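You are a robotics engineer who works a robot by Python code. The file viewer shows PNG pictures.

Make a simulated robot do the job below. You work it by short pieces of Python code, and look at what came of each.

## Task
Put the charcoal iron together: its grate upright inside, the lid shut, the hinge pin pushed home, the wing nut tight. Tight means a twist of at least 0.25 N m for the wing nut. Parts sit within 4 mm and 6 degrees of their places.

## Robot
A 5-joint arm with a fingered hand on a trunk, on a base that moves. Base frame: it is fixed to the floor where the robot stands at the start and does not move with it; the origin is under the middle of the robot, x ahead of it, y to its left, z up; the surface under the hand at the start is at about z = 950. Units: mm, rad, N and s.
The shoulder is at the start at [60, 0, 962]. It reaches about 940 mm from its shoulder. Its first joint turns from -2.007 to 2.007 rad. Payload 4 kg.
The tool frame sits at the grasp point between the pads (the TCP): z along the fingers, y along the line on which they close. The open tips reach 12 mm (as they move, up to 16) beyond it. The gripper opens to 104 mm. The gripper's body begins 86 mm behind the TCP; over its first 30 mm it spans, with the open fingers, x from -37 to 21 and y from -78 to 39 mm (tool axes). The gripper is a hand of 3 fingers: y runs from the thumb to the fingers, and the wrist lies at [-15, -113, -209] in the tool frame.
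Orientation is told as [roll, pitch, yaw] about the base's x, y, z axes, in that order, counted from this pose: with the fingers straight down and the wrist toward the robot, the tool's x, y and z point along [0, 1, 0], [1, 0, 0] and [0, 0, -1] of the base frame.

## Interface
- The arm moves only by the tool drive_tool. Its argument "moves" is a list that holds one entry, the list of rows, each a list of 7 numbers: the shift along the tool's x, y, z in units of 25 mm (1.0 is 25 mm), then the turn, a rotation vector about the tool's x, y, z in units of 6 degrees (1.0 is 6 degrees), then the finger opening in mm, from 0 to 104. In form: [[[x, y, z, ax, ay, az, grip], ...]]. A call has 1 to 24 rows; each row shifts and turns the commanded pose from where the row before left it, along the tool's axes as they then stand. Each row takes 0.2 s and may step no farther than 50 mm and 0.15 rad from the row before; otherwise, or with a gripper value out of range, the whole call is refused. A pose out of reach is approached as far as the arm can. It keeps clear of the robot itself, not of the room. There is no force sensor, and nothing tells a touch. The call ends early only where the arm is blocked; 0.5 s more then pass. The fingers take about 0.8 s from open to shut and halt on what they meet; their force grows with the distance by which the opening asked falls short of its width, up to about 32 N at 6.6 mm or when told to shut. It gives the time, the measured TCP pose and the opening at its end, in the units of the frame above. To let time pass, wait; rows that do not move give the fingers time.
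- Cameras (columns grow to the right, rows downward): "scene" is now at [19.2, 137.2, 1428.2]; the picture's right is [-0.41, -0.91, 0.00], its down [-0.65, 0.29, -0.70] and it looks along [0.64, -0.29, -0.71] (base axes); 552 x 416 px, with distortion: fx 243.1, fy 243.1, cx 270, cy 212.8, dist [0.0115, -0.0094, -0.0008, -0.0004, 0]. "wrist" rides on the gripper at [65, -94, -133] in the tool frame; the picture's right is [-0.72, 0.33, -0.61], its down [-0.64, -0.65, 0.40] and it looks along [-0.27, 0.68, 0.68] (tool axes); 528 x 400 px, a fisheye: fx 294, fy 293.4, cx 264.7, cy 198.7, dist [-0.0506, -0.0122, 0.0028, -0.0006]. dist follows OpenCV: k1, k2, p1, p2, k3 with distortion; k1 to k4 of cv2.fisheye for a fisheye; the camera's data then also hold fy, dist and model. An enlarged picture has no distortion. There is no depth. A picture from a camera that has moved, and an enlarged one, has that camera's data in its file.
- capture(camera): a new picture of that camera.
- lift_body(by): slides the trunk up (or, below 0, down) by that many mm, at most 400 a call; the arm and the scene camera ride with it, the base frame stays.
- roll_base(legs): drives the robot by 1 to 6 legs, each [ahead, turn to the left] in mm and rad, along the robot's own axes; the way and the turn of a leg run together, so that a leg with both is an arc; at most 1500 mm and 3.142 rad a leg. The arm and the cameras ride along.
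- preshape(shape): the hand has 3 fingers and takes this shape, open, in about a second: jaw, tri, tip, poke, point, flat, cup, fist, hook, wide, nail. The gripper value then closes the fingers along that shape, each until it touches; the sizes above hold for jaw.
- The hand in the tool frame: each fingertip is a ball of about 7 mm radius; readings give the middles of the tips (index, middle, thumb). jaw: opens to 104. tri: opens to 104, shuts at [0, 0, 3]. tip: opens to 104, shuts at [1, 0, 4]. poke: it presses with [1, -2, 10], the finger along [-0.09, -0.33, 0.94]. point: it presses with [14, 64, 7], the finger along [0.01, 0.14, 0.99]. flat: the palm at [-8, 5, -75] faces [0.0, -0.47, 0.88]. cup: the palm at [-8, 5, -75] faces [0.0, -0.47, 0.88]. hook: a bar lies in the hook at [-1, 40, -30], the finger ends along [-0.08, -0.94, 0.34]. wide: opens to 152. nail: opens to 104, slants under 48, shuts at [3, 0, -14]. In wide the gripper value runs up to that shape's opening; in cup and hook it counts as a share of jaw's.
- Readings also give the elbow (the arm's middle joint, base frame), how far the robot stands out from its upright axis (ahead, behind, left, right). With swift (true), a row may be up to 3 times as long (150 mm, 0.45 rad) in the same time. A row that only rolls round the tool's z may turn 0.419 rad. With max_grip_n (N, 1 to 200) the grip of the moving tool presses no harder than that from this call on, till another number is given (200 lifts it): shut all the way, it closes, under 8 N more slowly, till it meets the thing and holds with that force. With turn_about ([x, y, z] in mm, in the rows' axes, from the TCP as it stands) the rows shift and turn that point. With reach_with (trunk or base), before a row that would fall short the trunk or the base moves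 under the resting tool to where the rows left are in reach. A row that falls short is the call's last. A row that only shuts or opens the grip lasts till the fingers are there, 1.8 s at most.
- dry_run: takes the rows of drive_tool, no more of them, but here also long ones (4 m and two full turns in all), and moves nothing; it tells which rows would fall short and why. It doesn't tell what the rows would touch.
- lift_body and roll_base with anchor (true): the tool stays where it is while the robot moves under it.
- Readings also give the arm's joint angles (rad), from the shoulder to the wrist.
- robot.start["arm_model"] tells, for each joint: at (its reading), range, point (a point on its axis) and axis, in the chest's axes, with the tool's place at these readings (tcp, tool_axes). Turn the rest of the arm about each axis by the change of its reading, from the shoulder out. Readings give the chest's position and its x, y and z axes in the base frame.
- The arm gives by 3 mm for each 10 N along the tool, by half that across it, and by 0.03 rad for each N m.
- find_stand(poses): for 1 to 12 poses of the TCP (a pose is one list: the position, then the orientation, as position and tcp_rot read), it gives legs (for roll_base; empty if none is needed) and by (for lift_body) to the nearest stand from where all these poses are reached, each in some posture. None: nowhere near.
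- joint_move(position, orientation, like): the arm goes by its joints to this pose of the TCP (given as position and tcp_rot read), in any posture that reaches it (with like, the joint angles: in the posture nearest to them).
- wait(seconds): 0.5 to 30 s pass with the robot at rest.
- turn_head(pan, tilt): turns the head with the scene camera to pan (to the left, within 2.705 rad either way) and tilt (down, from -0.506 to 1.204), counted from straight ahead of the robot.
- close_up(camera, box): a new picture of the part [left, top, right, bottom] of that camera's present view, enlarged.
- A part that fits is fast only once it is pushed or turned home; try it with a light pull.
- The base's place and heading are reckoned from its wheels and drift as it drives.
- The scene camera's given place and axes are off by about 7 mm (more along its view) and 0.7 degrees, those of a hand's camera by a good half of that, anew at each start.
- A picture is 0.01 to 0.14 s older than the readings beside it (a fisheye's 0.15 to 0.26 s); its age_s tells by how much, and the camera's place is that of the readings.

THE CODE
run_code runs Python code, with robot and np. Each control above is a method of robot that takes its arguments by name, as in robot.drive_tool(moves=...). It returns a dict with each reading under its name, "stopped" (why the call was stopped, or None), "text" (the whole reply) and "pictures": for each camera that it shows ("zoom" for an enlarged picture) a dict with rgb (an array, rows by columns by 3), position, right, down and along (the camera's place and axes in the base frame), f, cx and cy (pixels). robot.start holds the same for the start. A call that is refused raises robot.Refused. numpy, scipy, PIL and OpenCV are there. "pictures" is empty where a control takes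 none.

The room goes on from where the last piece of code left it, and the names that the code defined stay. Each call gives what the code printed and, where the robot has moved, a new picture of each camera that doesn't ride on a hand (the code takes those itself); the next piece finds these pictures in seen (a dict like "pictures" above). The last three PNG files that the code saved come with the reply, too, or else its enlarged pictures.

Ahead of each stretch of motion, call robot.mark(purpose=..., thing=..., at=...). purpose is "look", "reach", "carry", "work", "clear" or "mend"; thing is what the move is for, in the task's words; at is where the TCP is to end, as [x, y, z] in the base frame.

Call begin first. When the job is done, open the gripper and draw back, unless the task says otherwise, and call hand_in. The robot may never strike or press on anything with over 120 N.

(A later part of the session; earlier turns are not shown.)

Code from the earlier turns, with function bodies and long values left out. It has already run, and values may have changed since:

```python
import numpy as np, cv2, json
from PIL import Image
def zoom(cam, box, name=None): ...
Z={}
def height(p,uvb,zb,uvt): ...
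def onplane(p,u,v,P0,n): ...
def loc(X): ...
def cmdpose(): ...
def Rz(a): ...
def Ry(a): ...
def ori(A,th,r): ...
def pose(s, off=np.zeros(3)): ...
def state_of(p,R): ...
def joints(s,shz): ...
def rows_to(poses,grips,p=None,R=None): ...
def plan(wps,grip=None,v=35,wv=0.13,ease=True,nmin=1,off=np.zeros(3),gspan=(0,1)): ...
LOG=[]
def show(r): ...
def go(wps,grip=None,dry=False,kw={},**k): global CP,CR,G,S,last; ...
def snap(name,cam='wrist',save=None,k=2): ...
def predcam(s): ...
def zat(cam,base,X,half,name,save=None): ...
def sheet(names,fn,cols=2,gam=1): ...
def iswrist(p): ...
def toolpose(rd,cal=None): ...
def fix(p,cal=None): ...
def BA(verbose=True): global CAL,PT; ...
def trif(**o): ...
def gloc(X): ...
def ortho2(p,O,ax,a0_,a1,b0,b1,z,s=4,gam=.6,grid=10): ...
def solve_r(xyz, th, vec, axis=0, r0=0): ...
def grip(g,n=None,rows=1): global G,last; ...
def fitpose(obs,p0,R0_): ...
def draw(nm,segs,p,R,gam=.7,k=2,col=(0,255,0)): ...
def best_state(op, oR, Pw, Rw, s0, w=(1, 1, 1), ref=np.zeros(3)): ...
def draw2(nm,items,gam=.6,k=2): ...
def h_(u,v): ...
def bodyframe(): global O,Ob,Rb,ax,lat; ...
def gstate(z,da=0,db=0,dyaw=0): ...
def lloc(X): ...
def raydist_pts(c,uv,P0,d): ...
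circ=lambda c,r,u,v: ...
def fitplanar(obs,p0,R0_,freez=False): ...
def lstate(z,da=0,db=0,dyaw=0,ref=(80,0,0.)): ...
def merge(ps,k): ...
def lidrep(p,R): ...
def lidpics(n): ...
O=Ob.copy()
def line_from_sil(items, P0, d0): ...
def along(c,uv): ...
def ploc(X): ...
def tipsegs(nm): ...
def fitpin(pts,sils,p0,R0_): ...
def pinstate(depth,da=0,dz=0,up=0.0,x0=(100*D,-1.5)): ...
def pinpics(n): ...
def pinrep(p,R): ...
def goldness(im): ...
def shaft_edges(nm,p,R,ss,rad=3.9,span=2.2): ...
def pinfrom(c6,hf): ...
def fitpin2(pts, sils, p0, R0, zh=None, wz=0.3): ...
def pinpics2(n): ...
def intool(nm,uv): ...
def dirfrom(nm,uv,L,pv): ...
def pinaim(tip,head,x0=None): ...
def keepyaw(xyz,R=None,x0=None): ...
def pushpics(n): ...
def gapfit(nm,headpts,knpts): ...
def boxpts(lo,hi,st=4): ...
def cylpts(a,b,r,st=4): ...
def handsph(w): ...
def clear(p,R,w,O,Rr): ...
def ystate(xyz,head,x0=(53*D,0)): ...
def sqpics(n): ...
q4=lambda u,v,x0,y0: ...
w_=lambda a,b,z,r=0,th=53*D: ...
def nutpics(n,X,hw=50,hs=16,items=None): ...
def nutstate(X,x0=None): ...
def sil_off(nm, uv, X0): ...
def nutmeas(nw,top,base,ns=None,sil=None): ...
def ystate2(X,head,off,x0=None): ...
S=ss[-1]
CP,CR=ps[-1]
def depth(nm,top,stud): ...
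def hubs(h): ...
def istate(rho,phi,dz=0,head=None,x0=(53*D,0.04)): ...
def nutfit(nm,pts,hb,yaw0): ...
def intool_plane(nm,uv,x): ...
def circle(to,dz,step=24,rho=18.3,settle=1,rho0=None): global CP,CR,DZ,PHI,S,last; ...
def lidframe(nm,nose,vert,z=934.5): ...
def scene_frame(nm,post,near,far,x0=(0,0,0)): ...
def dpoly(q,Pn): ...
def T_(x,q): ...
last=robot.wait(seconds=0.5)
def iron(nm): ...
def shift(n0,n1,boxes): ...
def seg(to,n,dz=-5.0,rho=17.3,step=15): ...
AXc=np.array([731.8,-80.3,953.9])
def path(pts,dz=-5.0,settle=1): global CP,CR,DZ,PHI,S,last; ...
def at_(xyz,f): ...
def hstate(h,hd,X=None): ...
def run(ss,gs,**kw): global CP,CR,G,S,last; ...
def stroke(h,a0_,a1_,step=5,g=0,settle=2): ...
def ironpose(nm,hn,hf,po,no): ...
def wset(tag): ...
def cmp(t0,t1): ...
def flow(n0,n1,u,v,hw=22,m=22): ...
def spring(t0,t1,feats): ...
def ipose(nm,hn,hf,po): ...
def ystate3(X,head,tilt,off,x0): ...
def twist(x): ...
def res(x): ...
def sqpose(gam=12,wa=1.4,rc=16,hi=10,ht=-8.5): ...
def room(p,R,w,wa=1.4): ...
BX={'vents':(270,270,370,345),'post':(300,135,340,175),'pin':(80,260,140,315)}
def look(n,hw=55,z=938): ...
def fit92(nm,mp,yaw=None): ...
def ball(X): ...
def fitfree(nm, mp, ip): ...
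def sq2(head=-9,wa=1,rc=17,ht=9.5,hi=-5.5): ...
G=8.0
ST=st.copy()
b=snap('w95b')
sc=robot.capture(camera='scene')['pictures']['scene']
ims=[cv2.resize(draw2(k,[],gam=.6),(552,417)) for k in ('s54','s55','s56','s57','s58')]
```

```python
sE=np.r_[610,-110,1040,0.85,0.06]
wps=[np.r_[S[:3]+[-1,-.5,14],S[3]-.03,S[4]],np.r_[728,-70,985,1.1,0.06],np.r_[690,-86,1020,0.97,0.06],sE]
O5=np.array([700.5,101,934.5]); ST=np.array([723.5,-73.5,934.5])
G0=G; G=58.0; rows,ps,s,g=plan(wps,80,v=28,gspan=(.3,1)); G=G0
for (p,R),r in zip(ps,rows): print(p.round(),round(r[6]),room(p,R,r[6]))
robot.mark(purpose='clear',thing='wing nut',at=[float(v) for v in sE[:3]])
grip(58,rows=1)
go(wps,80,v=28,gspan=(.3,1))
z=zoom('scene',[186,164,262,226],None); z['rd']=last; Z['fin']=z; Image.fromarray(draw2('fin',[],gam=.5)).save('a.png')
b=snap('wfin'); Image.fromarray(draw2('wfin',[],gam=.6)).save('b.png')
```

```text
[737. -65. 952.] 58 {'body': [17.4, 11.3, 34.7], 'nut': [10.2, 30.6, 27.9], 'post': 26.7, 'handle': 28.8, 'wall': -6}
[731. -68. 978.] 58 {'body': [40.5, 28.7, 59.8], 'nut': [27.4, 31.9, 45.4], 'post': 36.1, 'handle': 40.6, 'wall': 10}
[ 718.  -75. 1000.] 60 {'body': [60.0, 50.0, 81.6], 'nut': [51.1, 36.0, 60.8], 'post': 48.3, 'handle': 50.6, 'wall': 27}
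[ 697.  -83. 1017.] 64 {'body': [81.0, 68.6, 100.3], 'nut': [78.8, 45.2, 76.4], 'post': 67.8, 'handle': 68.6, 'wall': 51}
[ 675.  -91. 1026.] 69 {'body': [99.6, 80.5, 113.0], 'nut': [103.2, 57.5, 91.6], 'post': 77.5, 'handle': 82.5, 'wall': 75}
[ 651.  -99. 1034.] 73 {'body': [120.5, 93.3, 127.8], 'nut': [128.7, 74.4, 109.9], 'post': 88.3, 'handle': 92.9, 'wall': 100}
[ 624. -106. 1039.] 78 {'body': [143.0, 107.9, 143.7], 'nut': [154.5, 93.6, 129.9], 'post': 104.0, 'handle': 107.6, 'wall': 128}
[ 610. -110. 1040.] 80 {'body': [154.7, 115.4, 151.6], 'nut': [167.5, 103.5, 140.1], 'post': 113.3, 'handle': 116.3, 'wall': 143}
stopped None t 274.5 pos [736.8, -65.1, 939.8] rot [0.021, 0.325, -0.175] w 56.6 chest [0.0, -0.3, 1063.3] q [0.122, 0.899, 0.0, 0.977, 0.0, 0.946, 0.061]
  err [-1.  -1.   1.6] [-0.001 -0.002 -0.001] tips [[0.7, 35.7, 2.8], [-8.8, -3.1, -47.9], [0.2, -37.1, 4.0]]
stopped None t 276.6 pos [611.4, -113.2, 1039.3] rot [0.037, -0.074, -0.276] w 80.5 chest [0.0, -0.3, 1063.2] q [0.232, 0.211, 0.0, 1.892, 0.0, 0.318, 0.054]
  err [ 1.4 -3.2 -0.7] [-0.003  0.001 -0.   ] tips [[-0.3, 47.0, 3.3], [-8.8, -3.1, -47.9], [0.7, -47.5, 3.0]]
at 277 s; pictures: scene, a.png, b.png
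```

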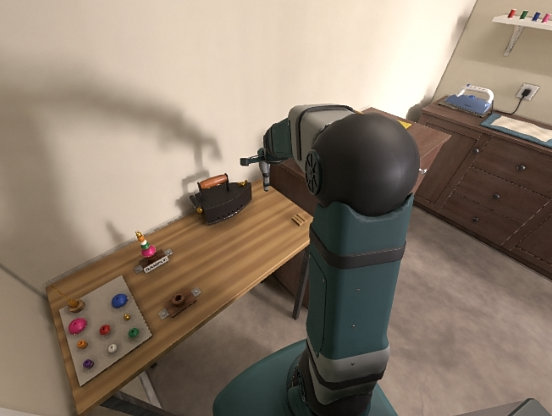

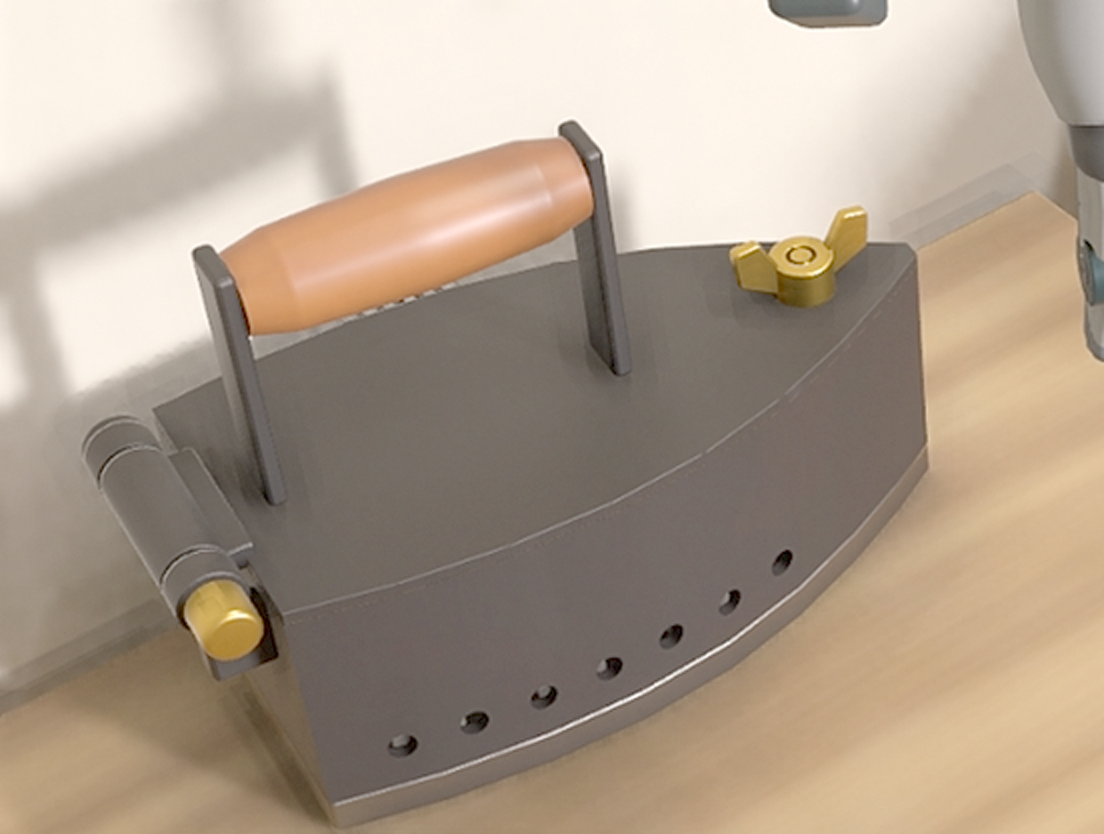

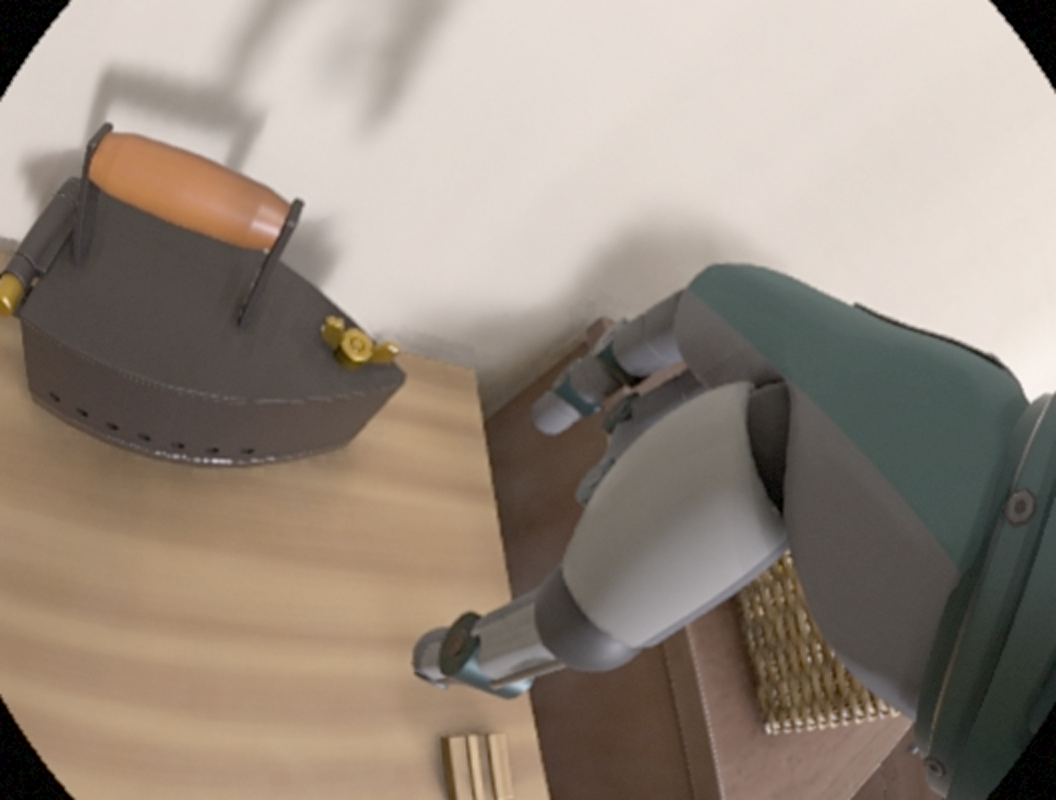

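```python
ipose('fin',(283,612),(152,411),(622,375))
b=snap('wf2'); z=zoom('wrist',[0,120,44,164],None); z['rd']=last; Z['pf']=z
z=zoom('scene',[190,198,214,218],None); z['rd']=last; Z['ps']=z
Image.fromarray(np.hstack([cv2.resize(draw2('pf',[],gam=.55),(760,760)),cv2.resize(draw2('ps',[],gam=.55),(1006,760))])).save('a.png')
s0=robot.start['pictures']['scene']; sc=robot.capture(camera='scene')['pictures']['scene']
Image.fromarray(cv2.resize(np.hstack([s0['rgb'],sc['rgb']]),None,fx=1.6,fy=1.6,interpolation=cv2.INTER_CUBIC)).save('b.png')
print(O, 'start heel;', s0['position'], sc['position'])
```

```text
fin heel [698.9 100.6] post [708.5 -13.7] head -85.17 far corner to edge 9.5
[677.994  88.545  -0.975] start heel; [  19.2  137.2 1428.2] [  19.3  137.3 1529.1]
at 277 s; pictures: a.png, b.png
```

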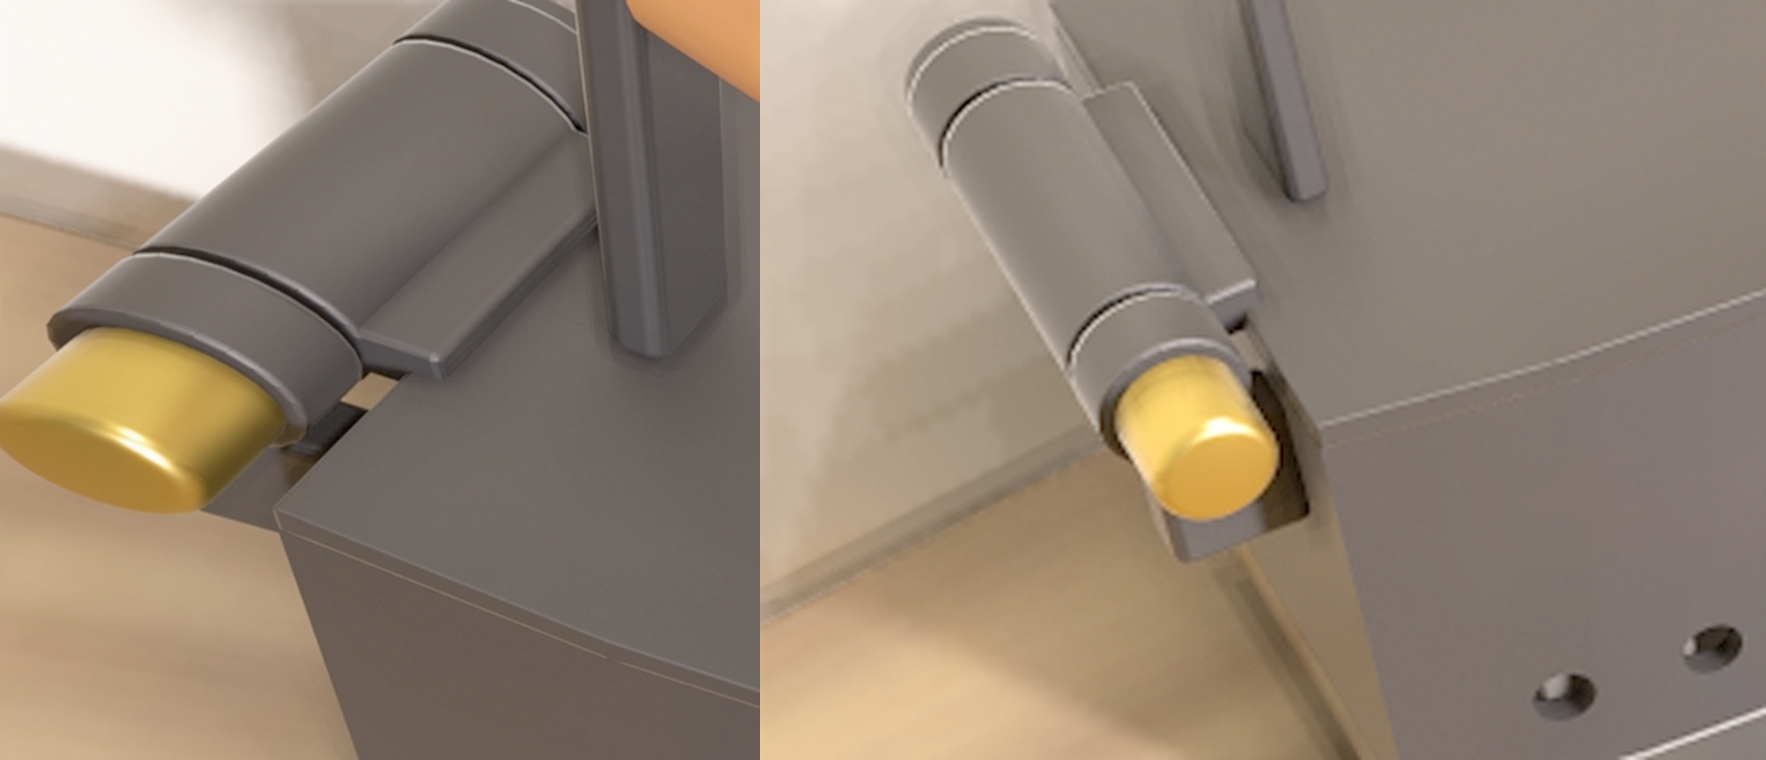

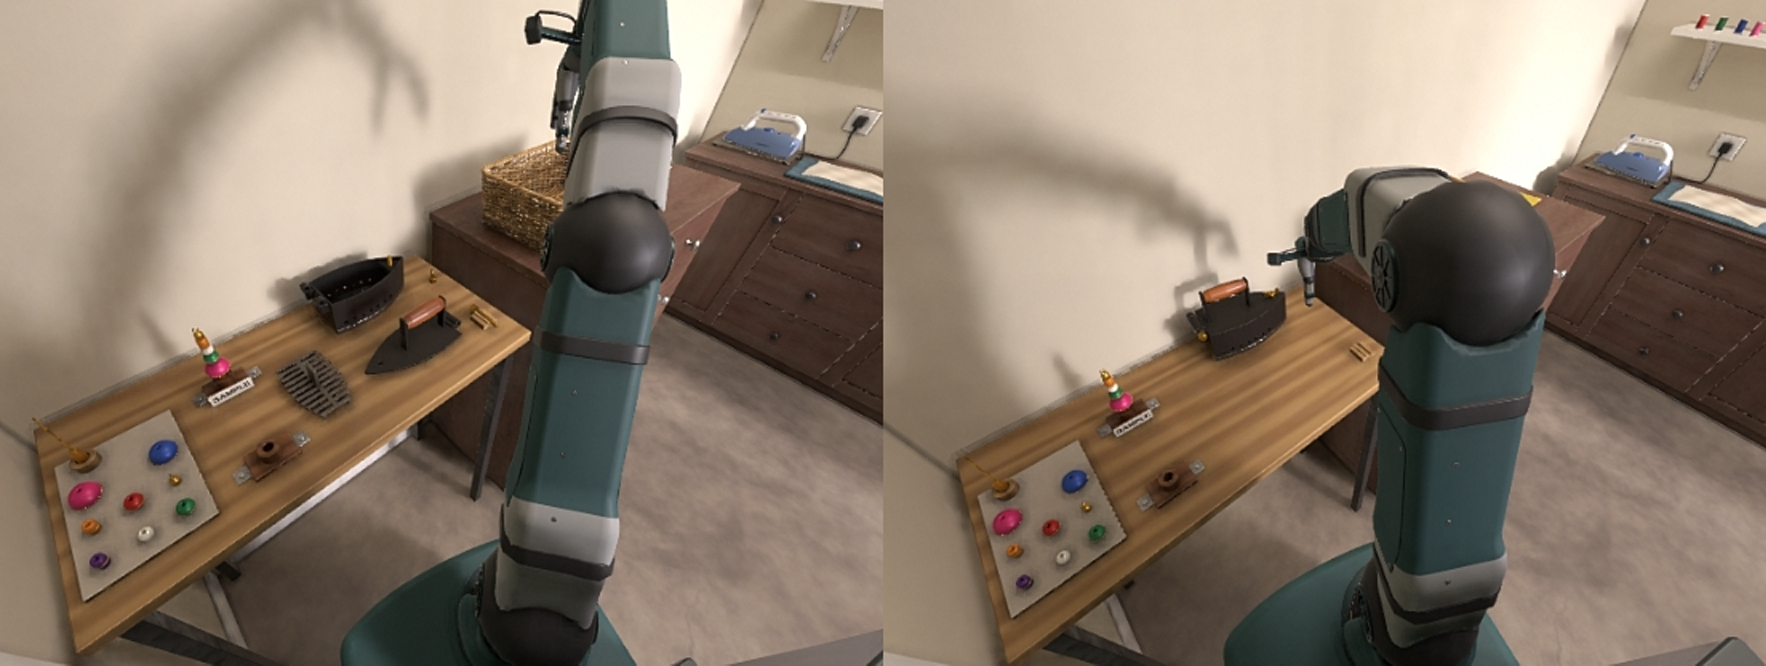

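Request:
hand_in()

```text
Handed in.
```

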